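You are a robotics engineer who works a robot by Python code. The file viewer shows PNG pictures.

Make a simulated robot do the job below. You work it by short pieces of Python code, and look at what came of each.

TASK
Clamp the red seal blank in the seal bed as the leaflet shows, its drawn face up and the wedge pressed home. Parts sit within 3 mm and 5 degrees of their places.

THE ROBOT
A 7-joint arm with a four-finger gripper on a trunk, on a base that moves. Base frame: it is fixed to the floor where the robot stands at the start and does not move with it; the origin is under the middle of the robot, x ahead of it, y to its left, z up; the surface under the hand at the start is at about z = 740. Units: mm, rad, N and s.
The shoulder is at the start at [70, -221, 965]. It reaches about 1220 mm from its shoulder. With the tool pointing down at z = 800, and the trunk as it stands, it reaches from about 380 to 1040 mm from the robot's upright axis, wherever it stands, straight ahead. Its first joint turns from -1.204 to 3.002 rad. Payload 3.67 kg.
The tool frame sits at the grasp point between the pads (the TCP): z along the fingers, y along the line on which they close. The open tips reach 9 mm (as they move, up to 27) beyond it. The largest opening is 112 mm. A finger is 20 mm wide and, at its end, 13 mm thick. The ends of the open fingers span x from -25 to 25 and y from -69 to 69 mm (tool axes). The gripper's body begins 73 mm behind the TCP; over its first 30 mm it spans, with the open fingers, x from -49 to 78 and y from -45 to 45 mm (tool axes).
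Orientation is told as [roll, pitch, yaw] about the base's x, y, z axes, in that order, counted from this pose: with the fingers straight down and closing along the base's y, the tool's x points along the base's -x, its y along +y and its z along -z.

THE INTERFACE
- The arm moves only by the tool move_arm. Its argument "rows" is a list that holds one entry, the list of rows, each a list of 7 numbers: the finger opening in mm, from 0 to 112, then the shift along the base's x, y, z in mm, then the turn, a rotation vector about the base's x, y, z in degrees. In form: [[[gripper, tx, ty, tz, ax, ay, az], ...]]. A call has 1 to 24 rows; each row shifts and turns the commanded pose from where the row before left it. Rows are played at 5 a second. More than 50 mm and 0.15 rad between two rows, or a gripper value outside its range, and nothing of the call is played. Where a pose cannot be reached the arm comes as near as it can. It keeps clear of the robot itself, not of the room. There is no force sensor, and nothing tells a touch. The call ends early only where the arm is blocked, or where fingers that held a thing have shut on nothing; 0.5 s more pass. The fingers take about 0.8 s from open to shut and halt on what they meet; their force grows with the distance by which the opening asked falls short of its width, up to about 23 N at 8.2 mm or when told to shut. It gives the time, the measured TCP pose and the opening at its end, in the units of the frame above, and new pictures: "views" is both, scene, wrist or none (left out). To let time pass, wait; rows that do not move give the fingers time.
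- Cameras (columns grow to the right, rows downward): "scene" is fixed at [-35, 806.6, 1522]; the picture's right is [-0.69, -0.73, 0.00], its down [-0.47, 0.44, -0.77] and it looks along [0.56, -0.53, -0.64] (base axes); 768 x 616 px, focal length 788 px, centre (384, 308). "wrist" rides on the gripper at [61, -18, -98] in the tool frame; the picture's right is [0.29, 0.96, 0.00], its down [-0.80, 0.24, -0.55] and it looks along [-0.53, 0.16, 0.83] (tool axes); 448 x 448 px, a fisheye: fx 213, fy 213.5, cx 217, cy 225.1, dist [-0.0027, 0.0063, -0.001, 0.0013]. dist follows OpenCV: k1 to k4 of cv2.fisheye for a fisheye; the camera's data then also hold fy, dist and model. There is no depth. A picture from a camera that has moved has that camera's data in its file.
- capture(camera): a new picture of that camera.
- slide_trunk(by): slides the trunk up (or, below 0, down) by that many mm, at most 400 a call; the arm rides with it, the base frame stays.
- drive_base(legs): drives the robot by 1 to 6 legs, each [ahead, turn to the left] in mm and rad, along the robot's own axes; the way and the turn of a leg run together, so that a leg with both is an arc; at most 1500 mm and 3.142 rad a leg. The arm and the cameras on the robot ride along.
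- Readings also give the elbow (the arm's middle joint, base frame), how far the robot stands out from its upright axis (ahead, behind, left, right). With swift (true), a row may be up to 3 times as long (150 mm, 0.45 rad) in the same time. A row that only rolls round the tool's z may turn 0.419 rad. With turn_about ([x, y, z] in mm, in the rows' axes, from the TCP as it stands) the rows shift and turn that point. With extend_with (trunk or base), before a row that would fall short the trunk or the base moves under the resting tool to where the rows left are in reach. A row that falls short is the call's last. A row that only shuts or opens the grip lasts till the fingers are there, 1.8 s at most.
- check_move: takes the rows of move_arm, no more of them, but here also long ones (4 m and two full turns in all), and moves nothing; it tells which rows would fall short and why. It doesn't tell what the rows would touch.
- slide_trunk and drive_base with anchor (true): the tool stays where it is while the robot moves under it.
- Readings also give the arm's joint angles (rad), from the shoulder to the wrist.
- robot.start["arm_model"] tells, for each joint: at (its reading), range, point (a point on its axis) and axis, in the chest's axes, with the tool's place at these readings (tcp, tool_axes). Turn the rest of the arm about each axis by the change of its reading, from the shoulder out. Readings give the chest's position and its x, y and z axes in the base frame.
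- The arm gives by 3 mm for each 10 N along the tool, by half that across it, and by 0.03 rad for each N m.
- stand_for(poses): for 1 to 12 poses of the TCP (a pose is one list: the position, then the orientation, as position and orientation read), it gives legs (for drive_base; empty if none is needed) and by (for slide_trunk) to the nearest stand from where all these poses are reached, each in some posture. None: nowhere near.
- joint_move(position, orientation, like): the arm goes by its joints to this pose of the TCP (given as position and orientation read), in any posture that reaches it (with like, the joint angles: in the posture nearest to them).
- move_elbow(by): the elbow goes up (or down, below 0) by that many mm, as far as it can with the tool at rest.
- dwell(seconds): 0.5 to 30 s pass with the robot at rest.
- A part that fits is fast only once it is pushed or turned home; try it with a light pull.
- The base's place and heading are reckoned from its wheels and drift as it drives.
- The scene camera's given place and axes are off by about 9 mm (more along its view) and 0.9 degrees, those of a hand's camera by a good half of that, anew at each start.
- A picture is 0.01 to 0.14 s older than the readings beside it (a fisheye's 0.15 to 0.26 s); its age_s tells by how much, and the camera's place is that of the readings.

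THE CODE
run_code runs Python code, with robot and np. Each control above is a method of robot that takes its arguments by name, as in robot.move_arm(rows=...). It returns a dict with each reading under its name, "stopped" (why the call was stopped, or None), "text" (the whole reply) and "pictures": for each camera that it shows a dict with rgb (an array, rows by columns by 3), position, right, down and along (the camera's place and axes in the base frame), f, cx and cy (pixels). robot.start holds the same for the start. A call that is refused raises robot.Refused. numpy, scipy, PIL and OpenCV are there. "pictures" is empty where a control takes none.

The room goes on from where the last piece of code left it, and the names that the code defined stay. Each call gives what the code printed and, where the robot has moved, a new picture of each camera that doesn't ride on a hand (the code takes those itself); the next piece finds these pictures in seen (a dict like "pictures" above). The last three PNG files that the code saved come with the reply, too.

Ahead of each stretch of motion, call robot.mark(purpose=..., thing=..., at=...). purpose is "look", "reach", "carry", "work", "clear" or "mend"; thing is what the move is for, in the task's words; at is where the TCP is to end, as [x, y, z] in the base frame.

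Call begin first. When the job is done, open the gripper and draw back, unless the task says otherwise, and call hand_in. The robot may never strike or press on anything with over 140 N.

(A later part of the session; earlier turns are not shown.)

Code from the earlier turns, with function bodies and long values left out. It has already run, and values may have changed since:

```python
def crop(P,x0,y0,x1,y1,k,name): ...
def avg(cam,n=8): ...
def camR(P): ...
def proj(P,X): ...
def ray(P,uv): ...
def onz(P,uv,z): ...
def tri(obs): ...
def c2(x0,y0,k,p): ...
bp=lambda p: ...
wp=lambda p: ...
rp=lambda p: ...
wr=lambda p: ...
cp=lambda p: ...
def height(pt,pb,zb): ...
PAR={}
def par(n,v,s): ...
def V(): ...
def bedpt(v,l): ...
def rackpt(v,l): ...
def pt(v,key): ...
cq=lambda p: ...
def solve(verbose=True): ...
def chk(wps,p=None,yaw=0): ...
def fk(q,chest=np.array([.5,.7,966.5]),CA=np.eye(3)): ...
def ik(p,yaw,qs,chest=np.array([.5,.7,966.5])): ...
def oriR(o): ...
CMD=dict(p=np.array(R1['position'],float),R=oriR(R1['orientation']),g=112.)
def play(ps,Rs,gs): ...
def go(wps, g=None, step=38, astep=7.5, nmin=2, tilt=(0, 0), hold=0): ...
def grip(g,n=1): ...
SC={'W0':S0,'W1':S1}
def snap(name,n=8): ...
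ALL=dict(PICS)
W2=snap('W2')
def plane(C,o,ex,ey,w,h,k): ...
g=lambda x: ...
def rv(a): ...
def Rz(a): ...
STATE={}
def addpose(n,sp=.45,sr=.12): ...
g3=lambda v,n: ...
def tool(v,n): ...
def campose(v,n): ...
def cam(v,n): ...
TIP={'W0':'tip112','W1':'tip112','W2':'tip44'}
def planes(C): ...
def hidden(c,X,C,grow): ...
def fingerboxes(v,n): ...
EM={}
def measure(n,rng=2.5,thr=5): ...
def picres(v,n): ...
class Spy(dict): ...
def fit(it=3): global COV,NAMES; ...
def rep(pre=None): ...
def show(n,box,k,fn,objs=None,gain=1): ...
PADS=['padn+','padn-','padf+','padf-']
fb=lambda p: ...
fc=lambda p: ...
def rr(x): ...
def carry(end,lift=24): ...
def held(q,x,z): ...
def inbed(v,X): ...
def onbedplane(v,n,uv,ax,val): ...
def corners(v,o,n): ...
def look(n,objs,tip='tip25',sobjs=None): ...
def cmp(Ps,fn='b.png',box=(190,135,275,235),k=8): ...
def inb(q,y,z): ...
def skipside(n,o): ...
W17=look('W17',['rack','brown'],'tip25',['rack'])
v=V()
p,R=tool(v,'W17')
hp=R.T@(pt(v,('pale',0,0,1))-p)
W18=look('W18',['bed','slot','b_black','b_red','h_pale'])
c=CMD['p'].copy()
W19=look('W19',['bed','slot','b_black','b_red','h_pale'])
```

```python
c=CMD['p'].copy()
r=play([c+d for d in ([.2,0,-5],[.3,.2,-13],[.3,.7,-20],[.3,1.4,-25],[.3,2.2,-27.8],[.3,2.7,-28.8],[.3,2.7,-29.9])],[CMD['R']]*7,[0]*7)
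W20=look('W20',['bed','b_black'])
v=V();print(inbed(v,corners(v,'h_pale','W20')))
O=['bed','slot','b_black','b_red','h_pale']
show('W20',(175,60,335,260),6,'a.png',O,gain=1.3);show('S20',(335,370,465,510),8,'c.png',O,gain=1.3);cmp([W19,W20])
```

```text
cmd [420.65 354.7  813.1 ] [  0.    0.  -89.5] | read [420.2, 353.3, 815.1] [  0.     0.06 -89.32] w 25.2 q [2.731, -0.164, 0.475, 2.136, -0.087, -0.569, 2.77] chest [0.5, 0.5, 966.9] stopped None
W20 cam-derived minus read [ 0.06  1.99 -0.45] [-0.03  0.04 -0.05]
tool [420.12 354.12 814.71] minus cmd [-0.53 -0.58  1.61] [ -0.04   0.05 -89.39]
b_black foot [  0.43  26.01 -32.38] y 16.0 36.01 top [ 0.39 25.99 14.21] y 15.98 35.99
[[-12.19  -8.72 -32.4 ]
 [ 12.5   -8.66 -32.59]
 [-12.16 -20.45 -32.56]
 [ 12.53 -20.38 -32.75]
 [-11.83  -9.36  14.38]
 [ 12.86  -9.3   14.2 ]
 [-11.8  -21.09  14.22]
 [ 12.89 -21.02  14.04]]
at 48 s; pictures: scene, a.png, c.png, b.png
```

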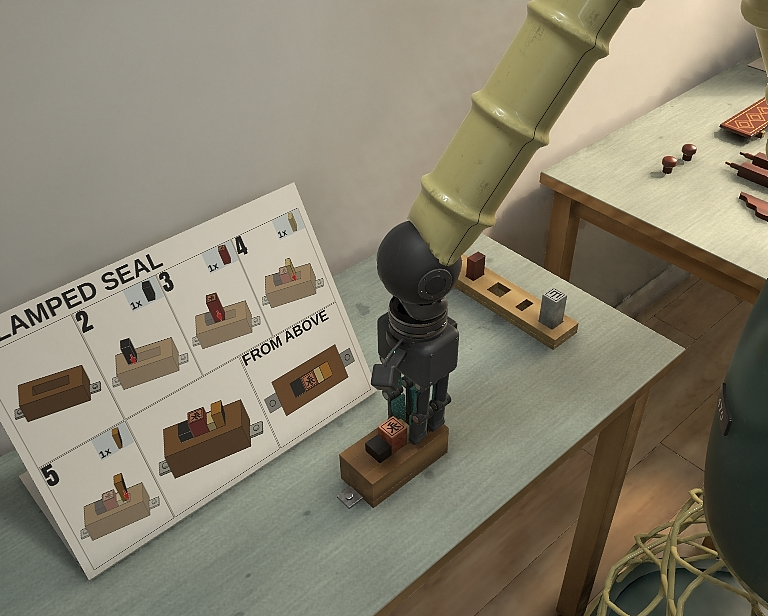

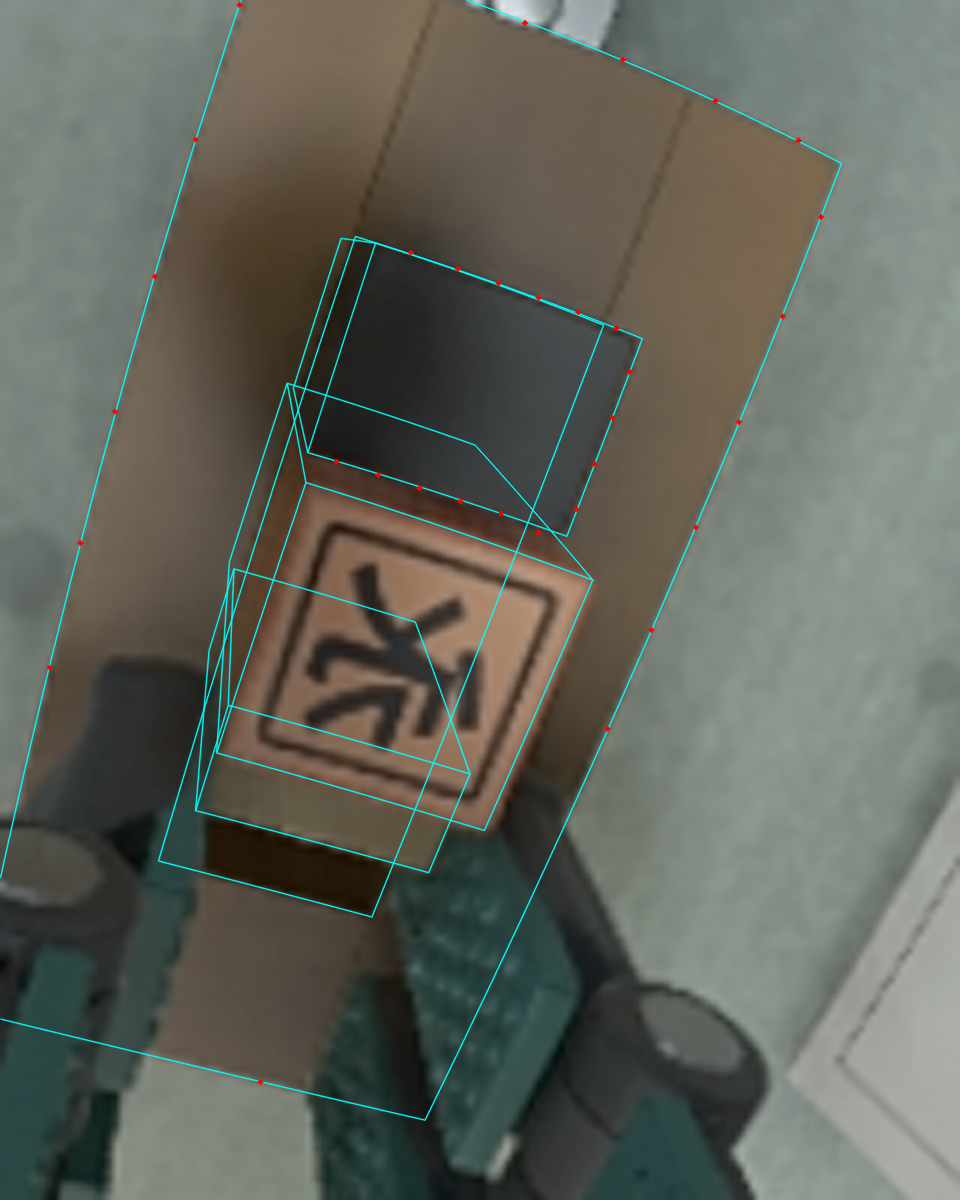

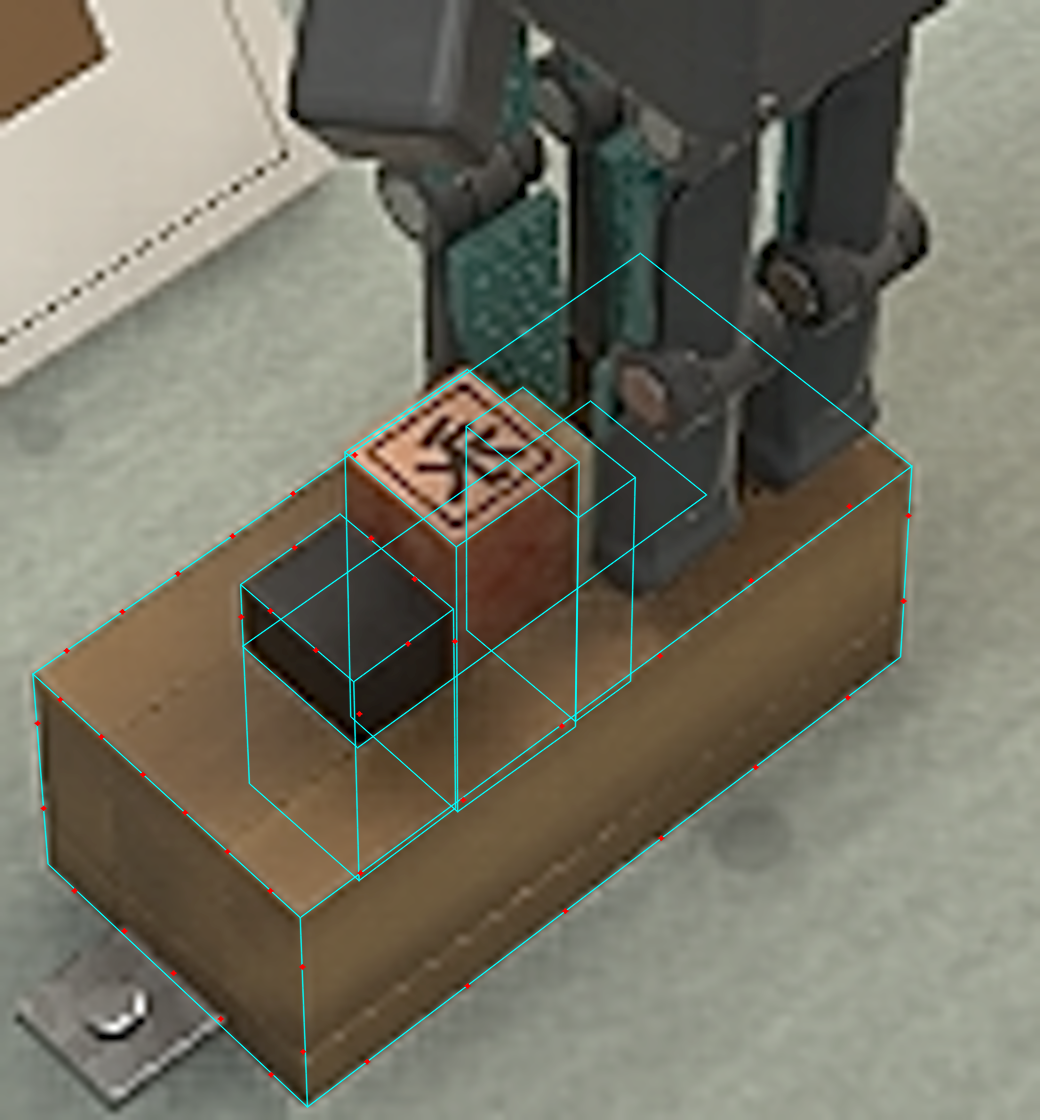

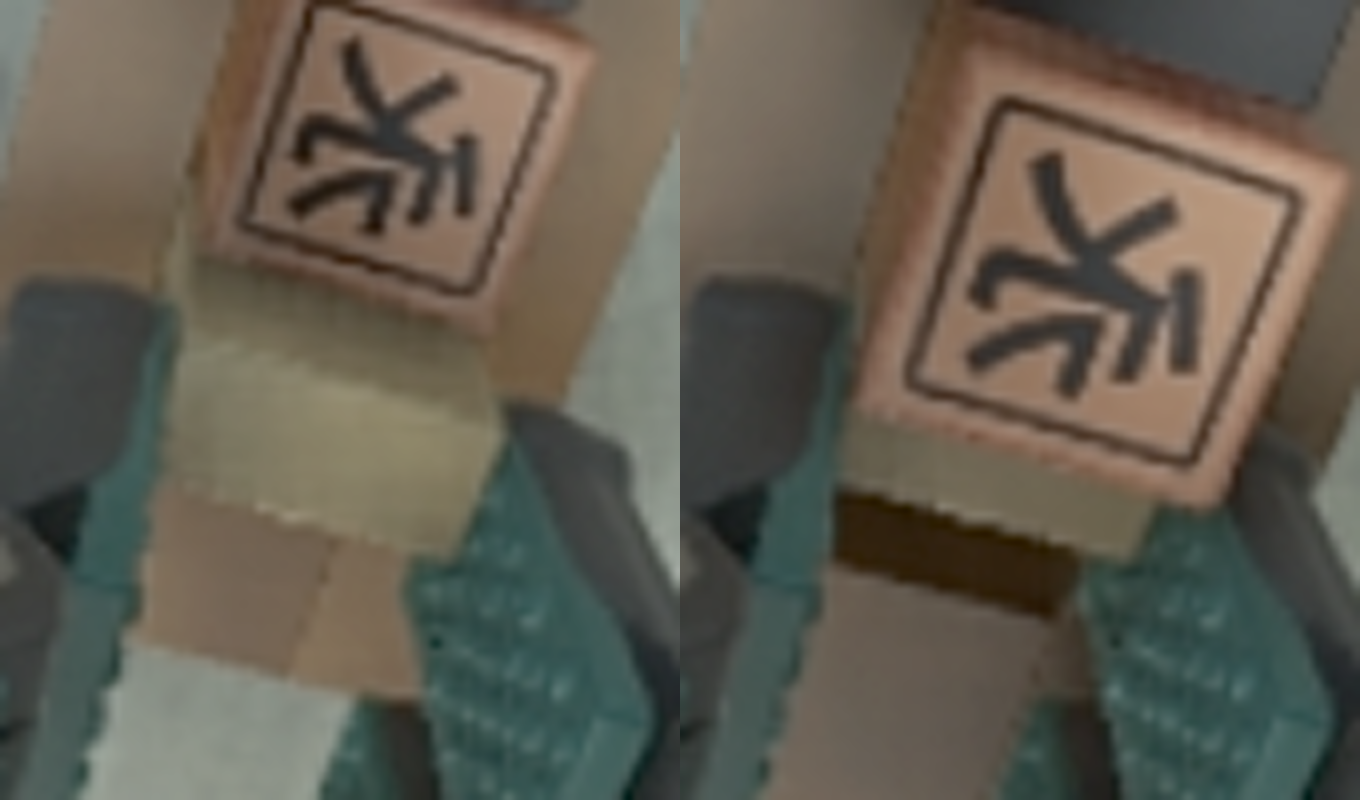

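```python
robot.mark(purpose='clear',thing='pale spacer',at=[421,353,850])
c=CMD['p'].copy()
r=play([c+[0,0,.3],c+[0,-.4,1],c+[0,-1,6],c+[0,-1.5,20],c+[0,-2,36]],[CMD['R']]*5,[44]*5)
inb('pale',-14.6,14.2)
for o in ('b_black','b_red','b_pale'): skipside('W21',o)
W21=look('W21',['bed','slot','b_black','b_red','b_pale'],'tip44')
v=V()
C=cam(v,'W2');print('wall foot',[onz(C,(a/2.4,b/2.4),0) for a,b in [(100,474),(180,456),(255,437)]],'table edge',onz(C,(263/2.4,555/2.4),740),onz(C,(540/2.4,621/2.4),740))
C=cam(v,'W4');print('wall foot',[onz(C,(a/2.4,b/2.4),0) for a,b in [(70,466),(150,457),(225,446)]])
print(pt(v,('wedge',0,0,1)),v['wedget'],v['taper'])
show('W21',(165,50,325,260),6,'a.png',gain=1.3);crop(W2,0,90,150,250,6,'b.png')
```

```text
cmd [420.65 352.7  849.1 ] [  0.    0.  -89.5] | read [419.7, 352.5, 850.5] [  0.11   0.06 -89.32] w 43.9 q [2.789, -0.143, 0.482, 2.128, -0.072, -0.637, 2.756] chest [0.7, 0.9, 966.9] stopped None
W21 cam-derived minus read [ 0.18  1.96 -1.41] [-0.03  0.04 -0.2 ]
tool [419.1  352.41 848.67] minus cmd [-1.55 -0.29 -0.43] [  0.09  -0.06 -89.4 ]
b_black foot [  0.4   26.05 -32.32] y 16.05 36.06 top [ 0.35 26.01 14.23] y 16.01 36.02
b_red foot [ -0.6    4.25 -32.35] y -7.97 16.47 top [-0.38  3.6  28.31] y -8.62 15.82
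b_pale foot [  0.35 -15.26 -32.76] y -21.16 -9.37 top [  0.33 -15.27  14.  ] y -21.17 -9.37
wall foot [array([1312.2 , -952.29,    0.  ]), array([1186.47, -639.22,    0.  ]), array([1084.14, -413.97,   -0.  ])] table edge [770.46 -54.37 740.  ] [768.38 160.27 740.  ]
wall foot [array([1306.7 , -983.53,    0.  ]), array([1213.62, -681.94,   -0.  ]), array([1136.18, -465.15,   -0.  ])]
[702.51  57.67 803.94] 16.575856749543746 0.10792795916046581
at 49 s; pictures: scene, w.png, a.png, b.png
```

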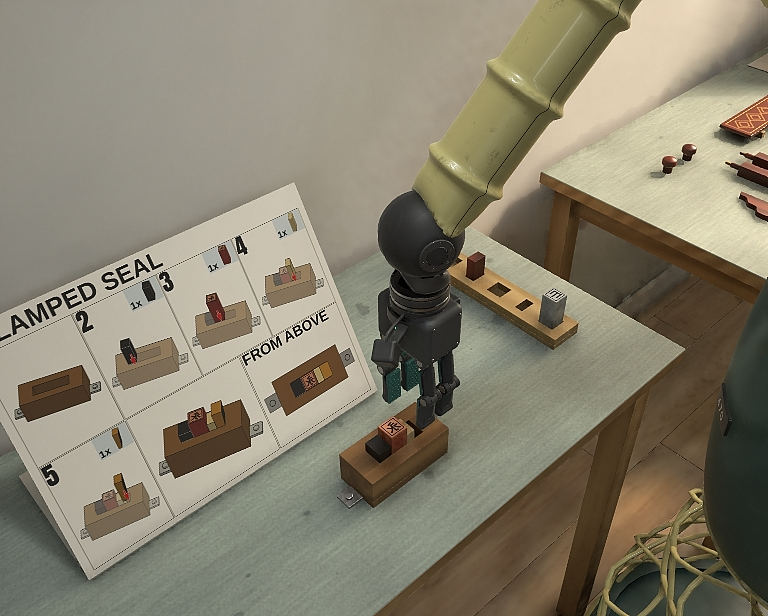

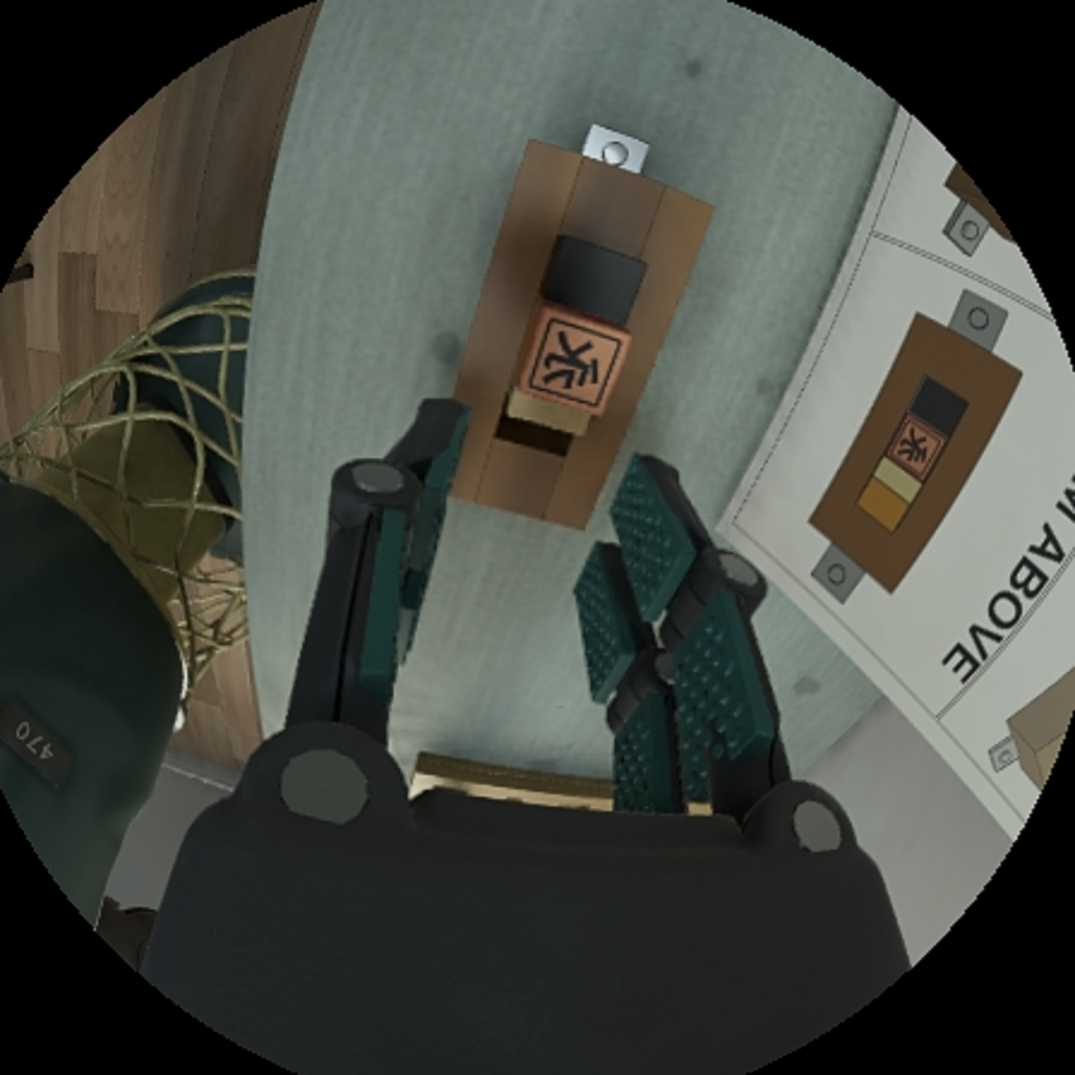

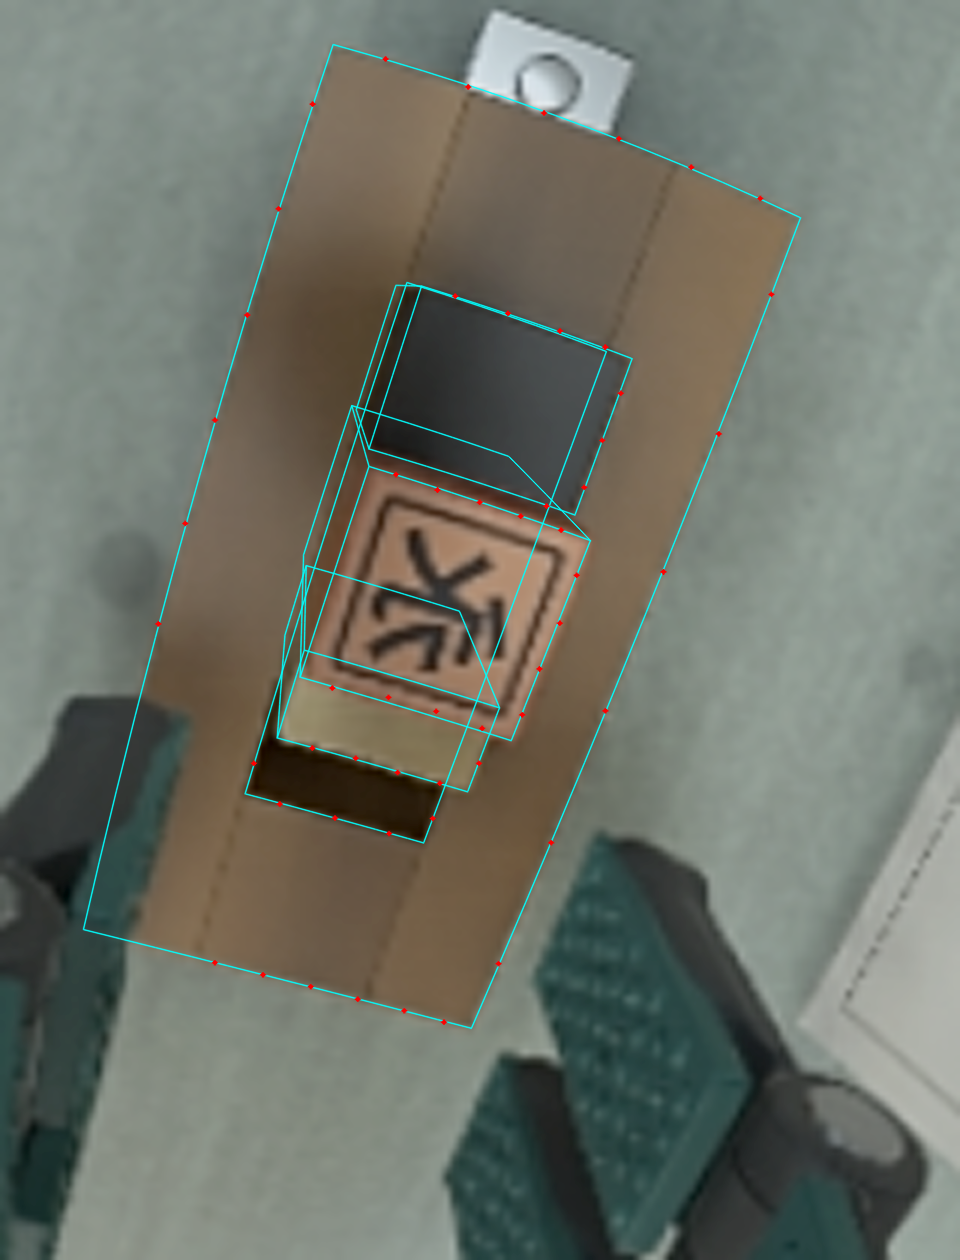

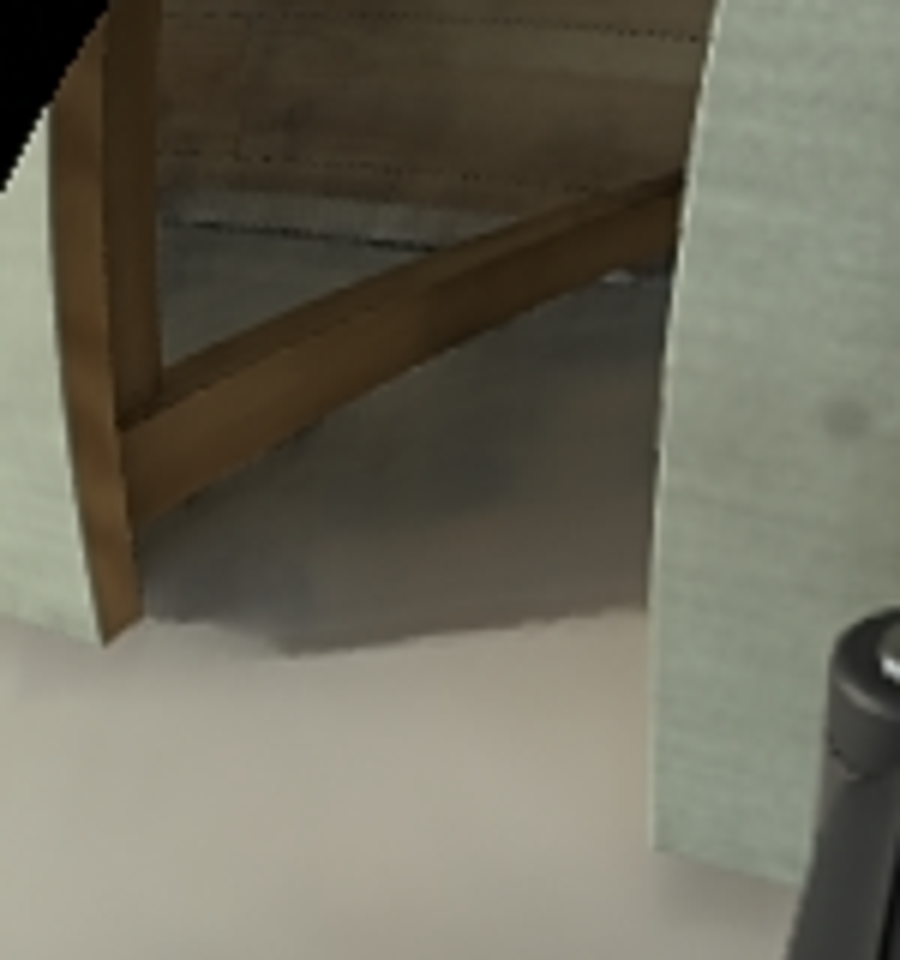

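```python
C=cam(v,'W2');print([onz(C,c2(0,90,6,p),0) for p in [(200,190),(350,200),(480,210)]])
print(tri([(C,c2(0,90,6,(295,657))),(cam(v,'W4'),(62/2.4,467/2.4)),(cam(v,'W17'),(100/2.4,610/2.4))]))
crop(ALL['W10'],165,255,215,315,16,'a.png')
```

```text
[array([ 788.16, -987.21,    0.  ]), array([ 784.3 , -771.51,    0.  ]), array([ 779.3 , -612.59,    0.  ])]
(array([ 794.86, -256.69,  661.41]), [np.float64(5.220663624277339), np.float64(2.3551961229221785), np.float64(3.683442378253511)])
at 49 s; pictures: a.png
```

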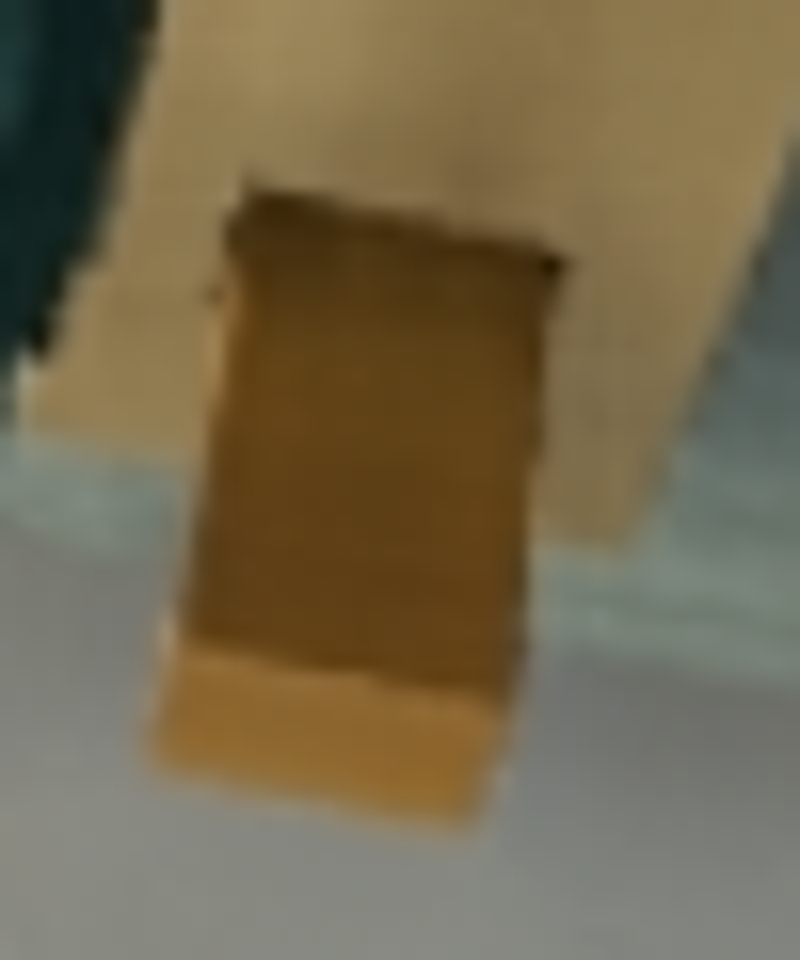

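```python
B=pt(v,('wedge',0,0,1))
robot.mark(purpose='reach',thing='wedge',at=[float(B[0]+17.6),float(B[1]),float(B[2]+8.5)])
r=go([(424,325,872,-85),(490,210,888,-52),(B[0]-35,B[1]+22,876,-6),(B[0]+17.5,B[1]-.7,B[2]+40,.5)],hold=1)
W22=look('W22',['rack','brown','wedge']+PADS,'tip44',['bed','slot','b_black','b_red','b_pale'])
v=V();p,R=tool(v,'W22');print('wedge in tool',R.T@(pt(v,('wedge',0,0,1))-p),v['wedgea'],v['wedgeh'],v['wedget'])
show('W22',(140,60,330,300),5,'a.png');crop(SC['W22'],325,385,465,520,8,'c.png')
```

```text
cmd [720.01  56.97 843.94] [0.  0.  0.5] | read [718.4, 57.5, 845.6] [-0.06  0.46  0.63] w 43.9 q [2.773, 0.738, 0.157, 2.068, -0.942, -0.984, 1.155] chest [0.6, 0.6, 966.6] stopped None
W22 cam-derived minus read [ 0.05 -1.35 -0.96] [ 0.14 -0.04 -0.07]
tool [719.42  56.29 844.61] minus cmd [-0.58 -0.68  0.66] [0.06 0.4  0.66]
wedge in tool [16.79  1.55 40.68] 0.12224571318416612 43.86454989657464 16.789548708744558
at 53 s; pictures: scene, w.png, a.png, c.png
```

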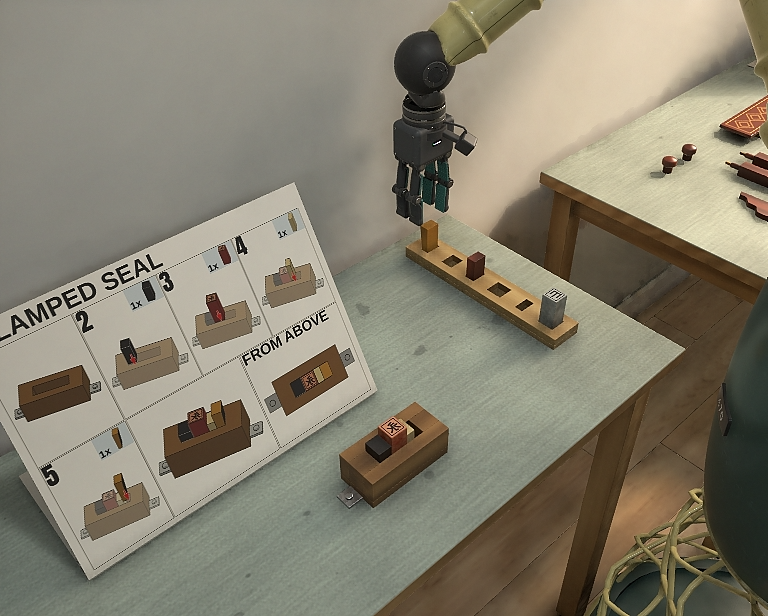

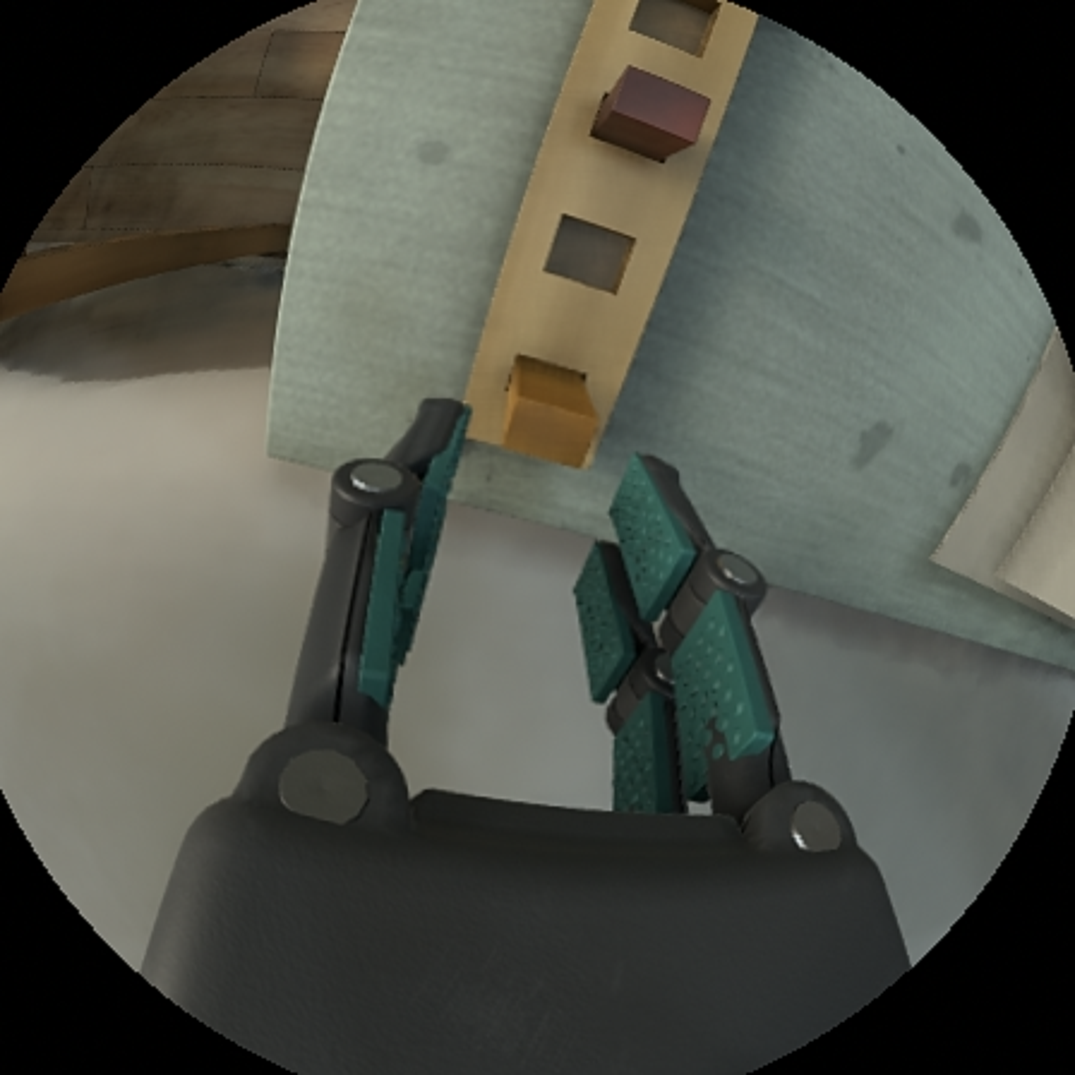

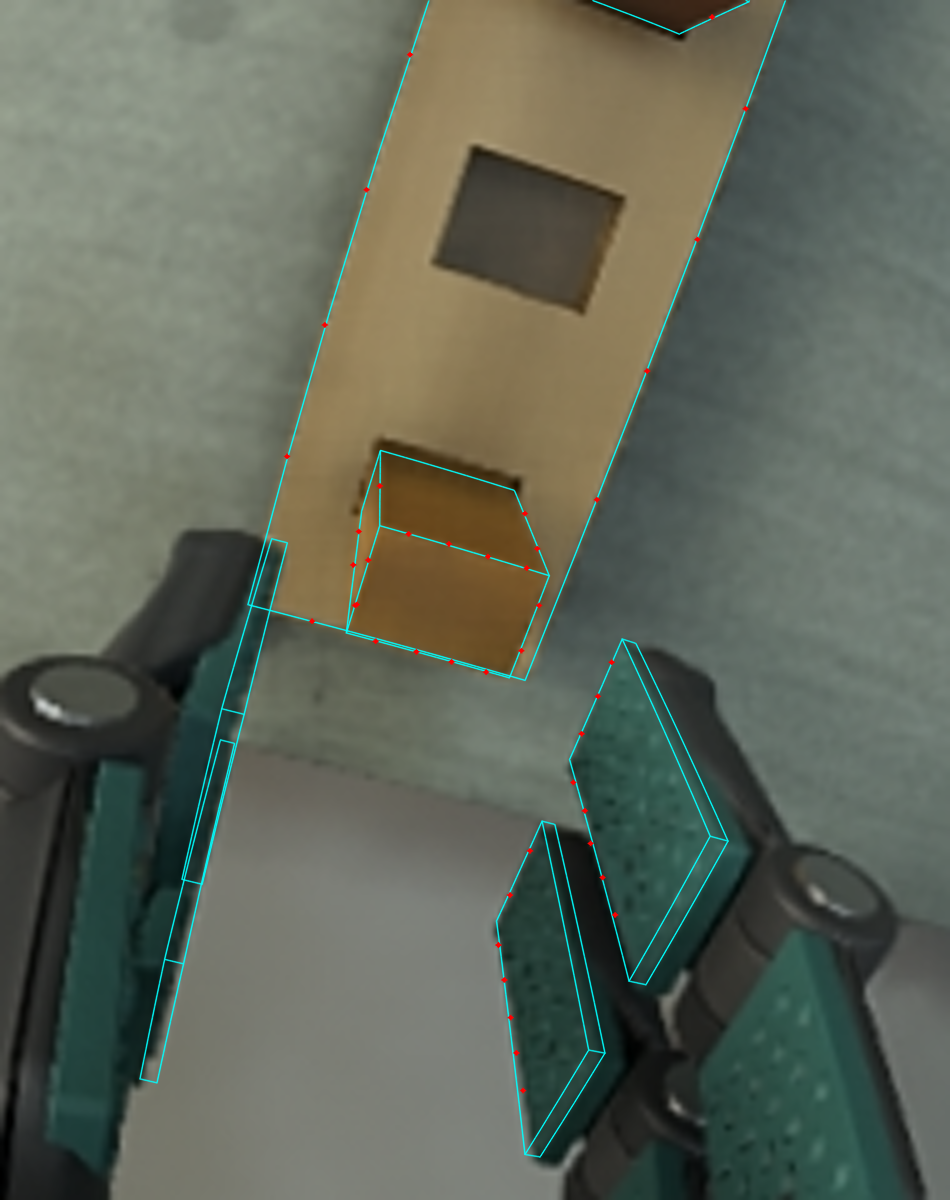

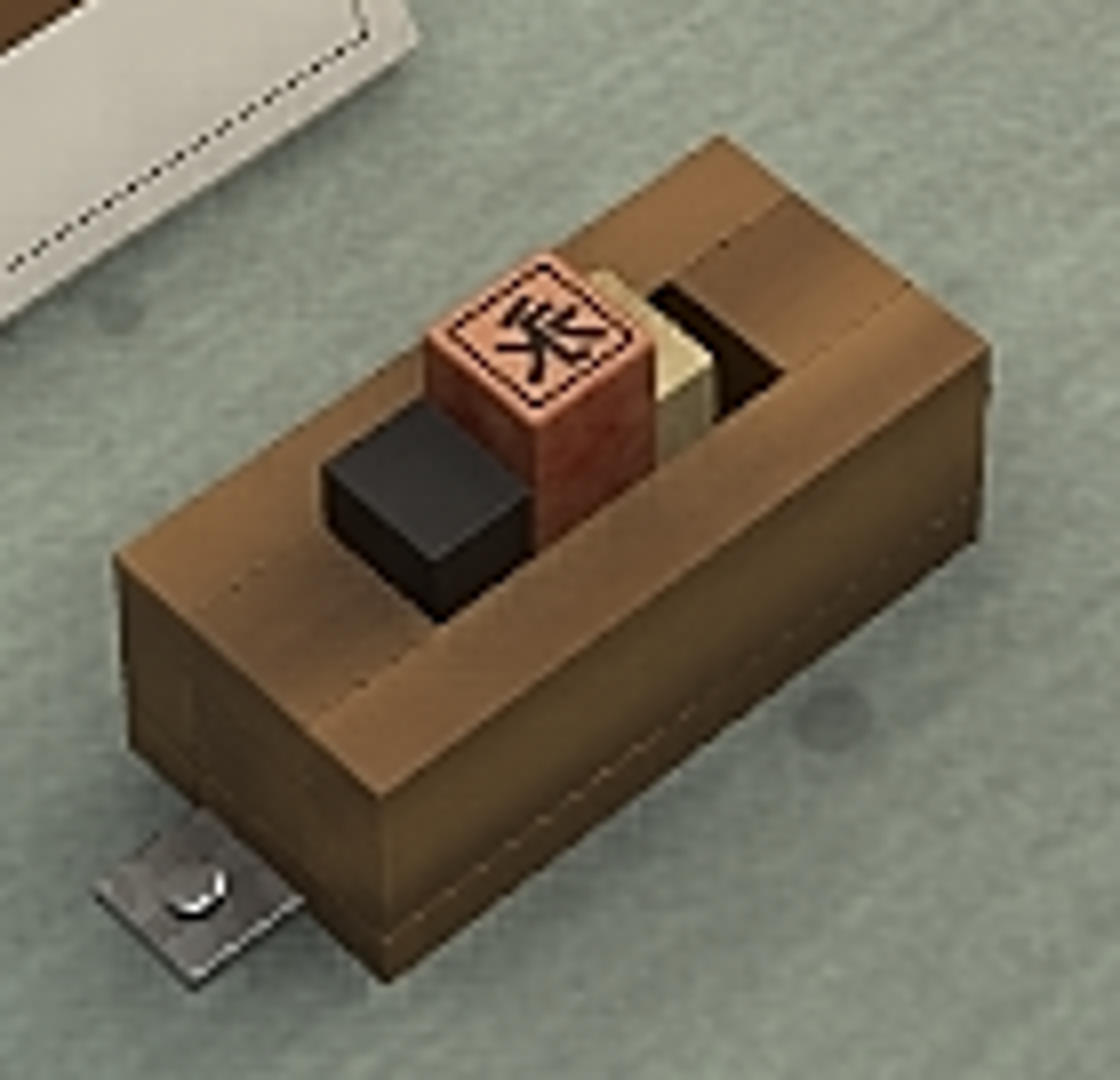

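```python
c=CMD['p'].copy()
r=go([(c[0]+.6,c[1]+1.3,c[2]-32.2,.4)],step=14)
r=grip(0,2)
W23=look('W23',['rack','brown'],'tip25',['rack'])
v=V();p,R=tool(v,'W23');hp=R.T@(pt(v,('wedge',0,0,1))-p);print('wedge in tool',hp)
crop(W23,140,120,330,330,5,'a.png');crop(SC['W23'],380,170,500,280,8,'c.png')
```

```text
cmd [720.61  58.27 811.74] [0.  0.  0.4] | read [720.2, 57.9, 811.3] [0.   0.29 0.63] w 43.9 q [2.723, 0.737, 0.152, 2.077, -0.981, -0.932, 1.182] chest [0.7, -0.5, 963.9] stopped None
cmd [720.61  58.27 811.74] [0.  0.  0.4] | read [720.0, 58.4, 811.6] [-0.11  0.17  0.63] w 25.1 q [2.723, 0.733, 0.152, 2.077, -0.981, -0.93, 1.183] chest [0.7, -0.5, 964.0] stopped None
W23 cam-derived minus read [-0.39  1.14  0.88] [ 0.    0.   -0.07]
tool [719.83  58.79 812.48] minus cmd [-0.77  0.52  0.74] [-0.13  0.35  0.52]
wedge in tool [17.47 -0.86  8.57]
at 55 s; pictures: scene, w.png, a.png, c.png
```

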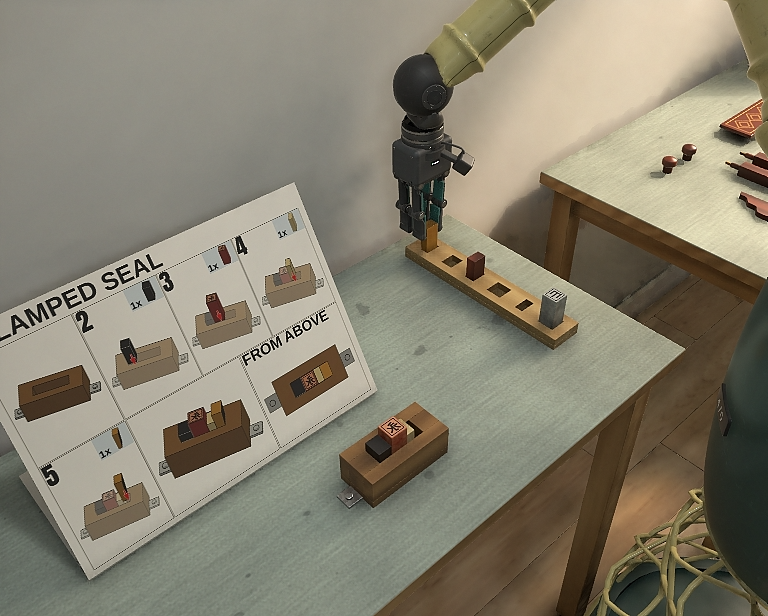

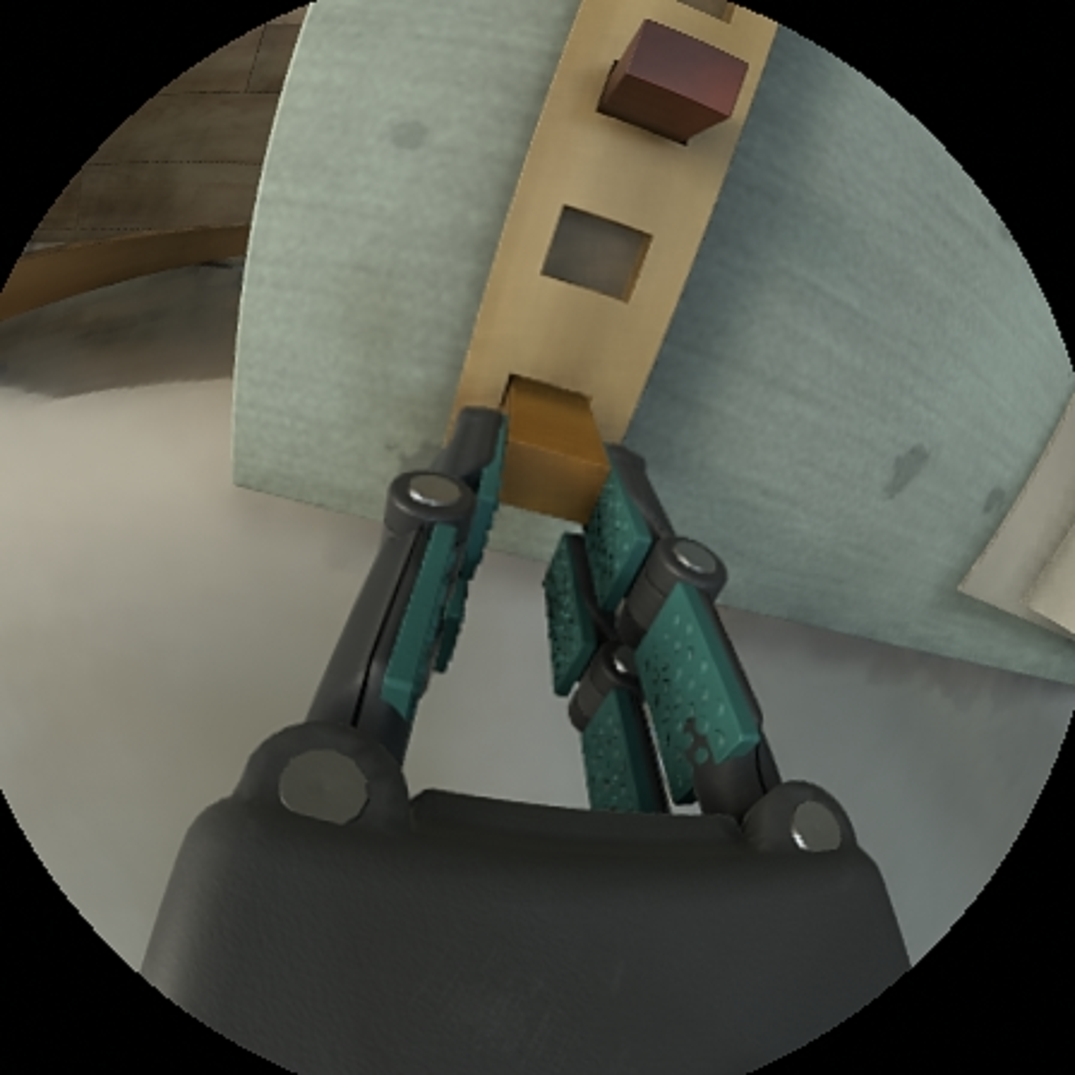

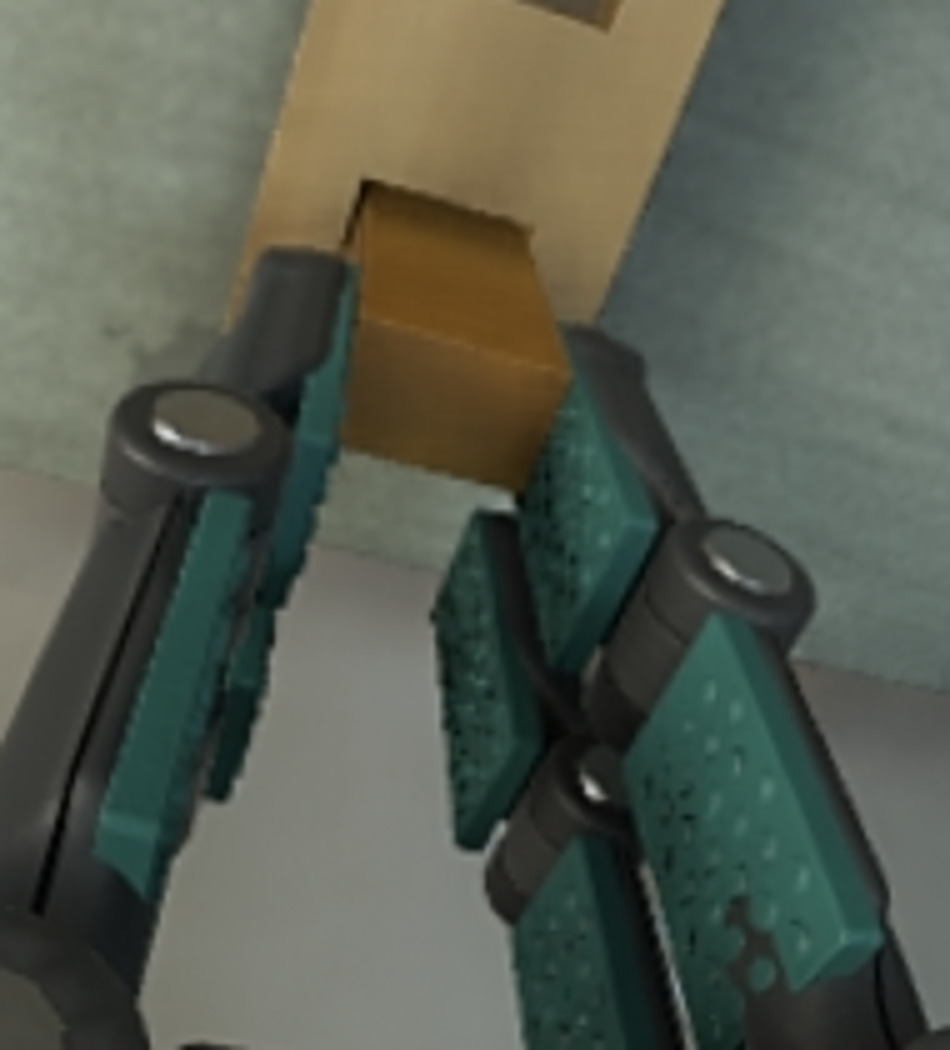

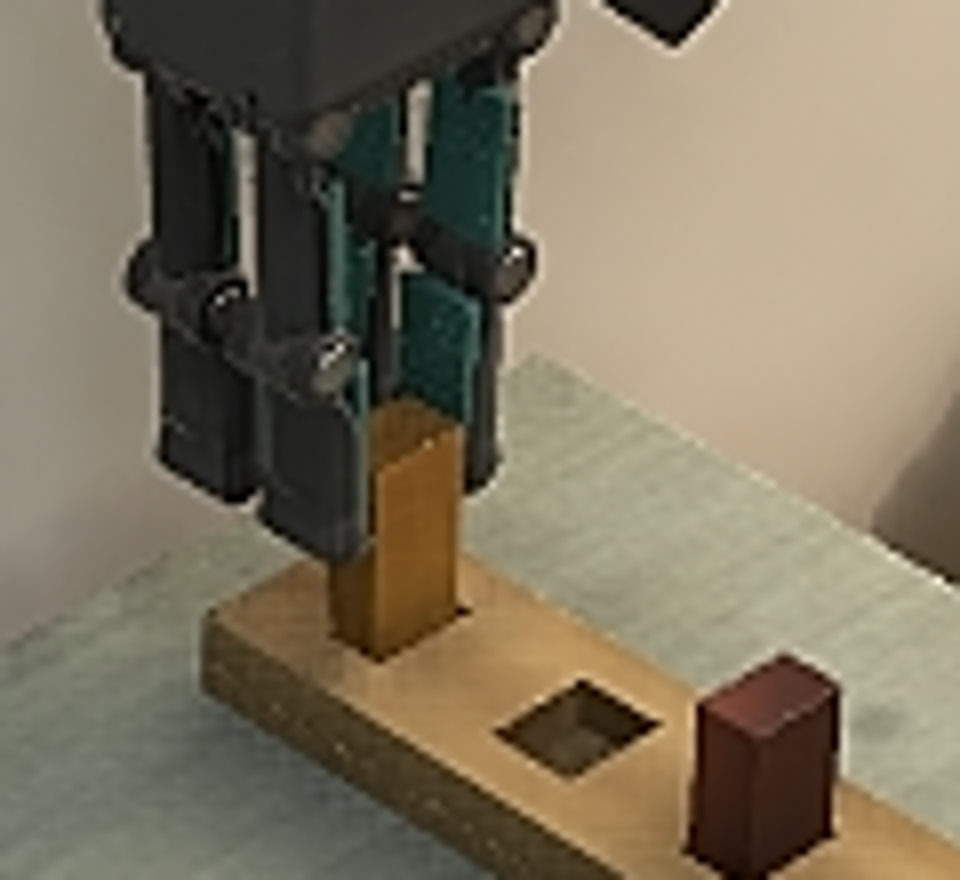

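```python
robot.mark(purpose='carry',thing='wedge',at=[420,342,822])
r=carry((420.6,340.8,866.5,-89.6))
held('wedge',hp[0],hp[2]);par('h_wedgep2',-hp[2],1)
par('wedgedl',0,3)
_c2=corners
class Over(dict):
    def __init__(s,b,k,val): s.b=b;s.k=k;s.val=val
    def __getitem__(s,k): return s.val if k==s.k else s.b[k]
def corners(v,o,n):
    if o in('h_wedge','b_wedge'): v=Over(v,'pocket',v['pocket']+v['wedgedl'])
    return _c2(v,o,n)
for n in ('W24','W25','W26','W27','W28','W29','W30'):
    for o in ('b_black','b_red','b_pale'): skipside(n,o)
IN=['bed','slot','b_black','b_red','b_pale']
W24=look('W24',IN+['h_wedge'])
rep(['h_wedge','wedge','pocket','taper'])
show('W24',(175,50,315,240),6,'a.png',gain=1.3);show('S24',(345,350,475,490),8,'c.png',gain=1.3);cmp([W23,W24])
```

```text
cmd [420.6 340.8 866.5] [  0.    0.  -89.6] | read [420.2, 340.6, 867.7] [  0.    -0.11 -89.27] w 25.1 q [2.819, -0.112, 0.485, 2.143, -0.093, -0.665, 2.765] chest [-0.0, -0.4, 965.4] stopped None
W24 cam-derived minus read [-1.39  0.61 -2.04] [ 0.1   0.02 -0.1 ]
tool [419.9  340.72 866.55] minus cmd [-0.7  -0.08  0.05] [ -0.06  -0.05 -89.34]
b_black foot [  0.32  26.12 -32.14] y 16.12 36.12 top [ 0.29 26.07 14.29] y 16.07 36.06
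b_red foot [ -0.77   4.4  -31.81] y -7.76 16.57 top [-0.45  3.82 28.7 ] y -8.34 15.99
b_pale foot [  0.3  -15.13 -32.33] y -21.05 -9.21 top [  0.3  -15.13  14.21] y -21.06 -9.21
h_wedge foot [ -0.04 -28.28  18.18] y -33.23 -23.32 top [  0.26 -32.71  71.26] y -41.09 -24.34
{'S0': (146, 0.43), 'W0': (90, 0.83), 'W1': (84, 0.62), 'W2': (60, 0.89), 'S2': (3, 0.71), 'W3': (68, 1.2), 'S3': (3, 1.75), 'W4': (59, 1.1), 'W5': (54, 0.69), 'S5': (55, 0.34), 'W6': (41, 0.8), 'S6': (42, 0.36), 'W7': (37, 0.59), 'S7': (36, 0.33), 'W9': (37, 0.8), 'S9': (38, 0.28), 'W10': (74, 1.08), 'S10': (3, 1.31), 'W12': (33, 0.71), 'S12': (51, 0.36), 'W13': (27, 0.7), 'S13': (42, 0.42), 'W14': (20, 0.75), 'S14': (36, 0.44), 'W16': (51, 0.68), 'S16': (61, 0.3), 'W17': (22, 0.51), 'S17': (30, 0.52), 'W15': (48, 0.87), 'W18': (60, 0.86), 'S18': (63, 0.36), 'W19': (52, 0.77), 'S19': (52, 0.32), 'W20': (35, 0.61), 'S20': (44, 0.37), 'W21': (55, 0.7), 'S21': (56, 0.32), 'W22': (61, 0.91), 'S22': (64, 0.24), 'W23': (36, 1.08), 'S23': (28, 0.62), 'W24': (53, 0.62), 'S24': (70, 0.46)}
wedgeu 128.09±0.17; wedgev 0.23±0.09; wedget 16.74±0.10; wedgeh 43.81±0.22; wedgew 0.16±0.31; wedgea 0.11±0.34; taper 0.13±0.01; pocket 10.69±0.44; h_wedgep0 -15.98±0.31; h_wedgep1 -0.13±0.29; h_wedgep2 -9.13±0.58; h_wedger0 -0.26±0.37; h_wedger1 1.15±0.35; h_wedger2 -0.16±0.36; wedgedl -1.36±0.81
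at 60 s; pictures: scene, a.png, c.png, b.png
```

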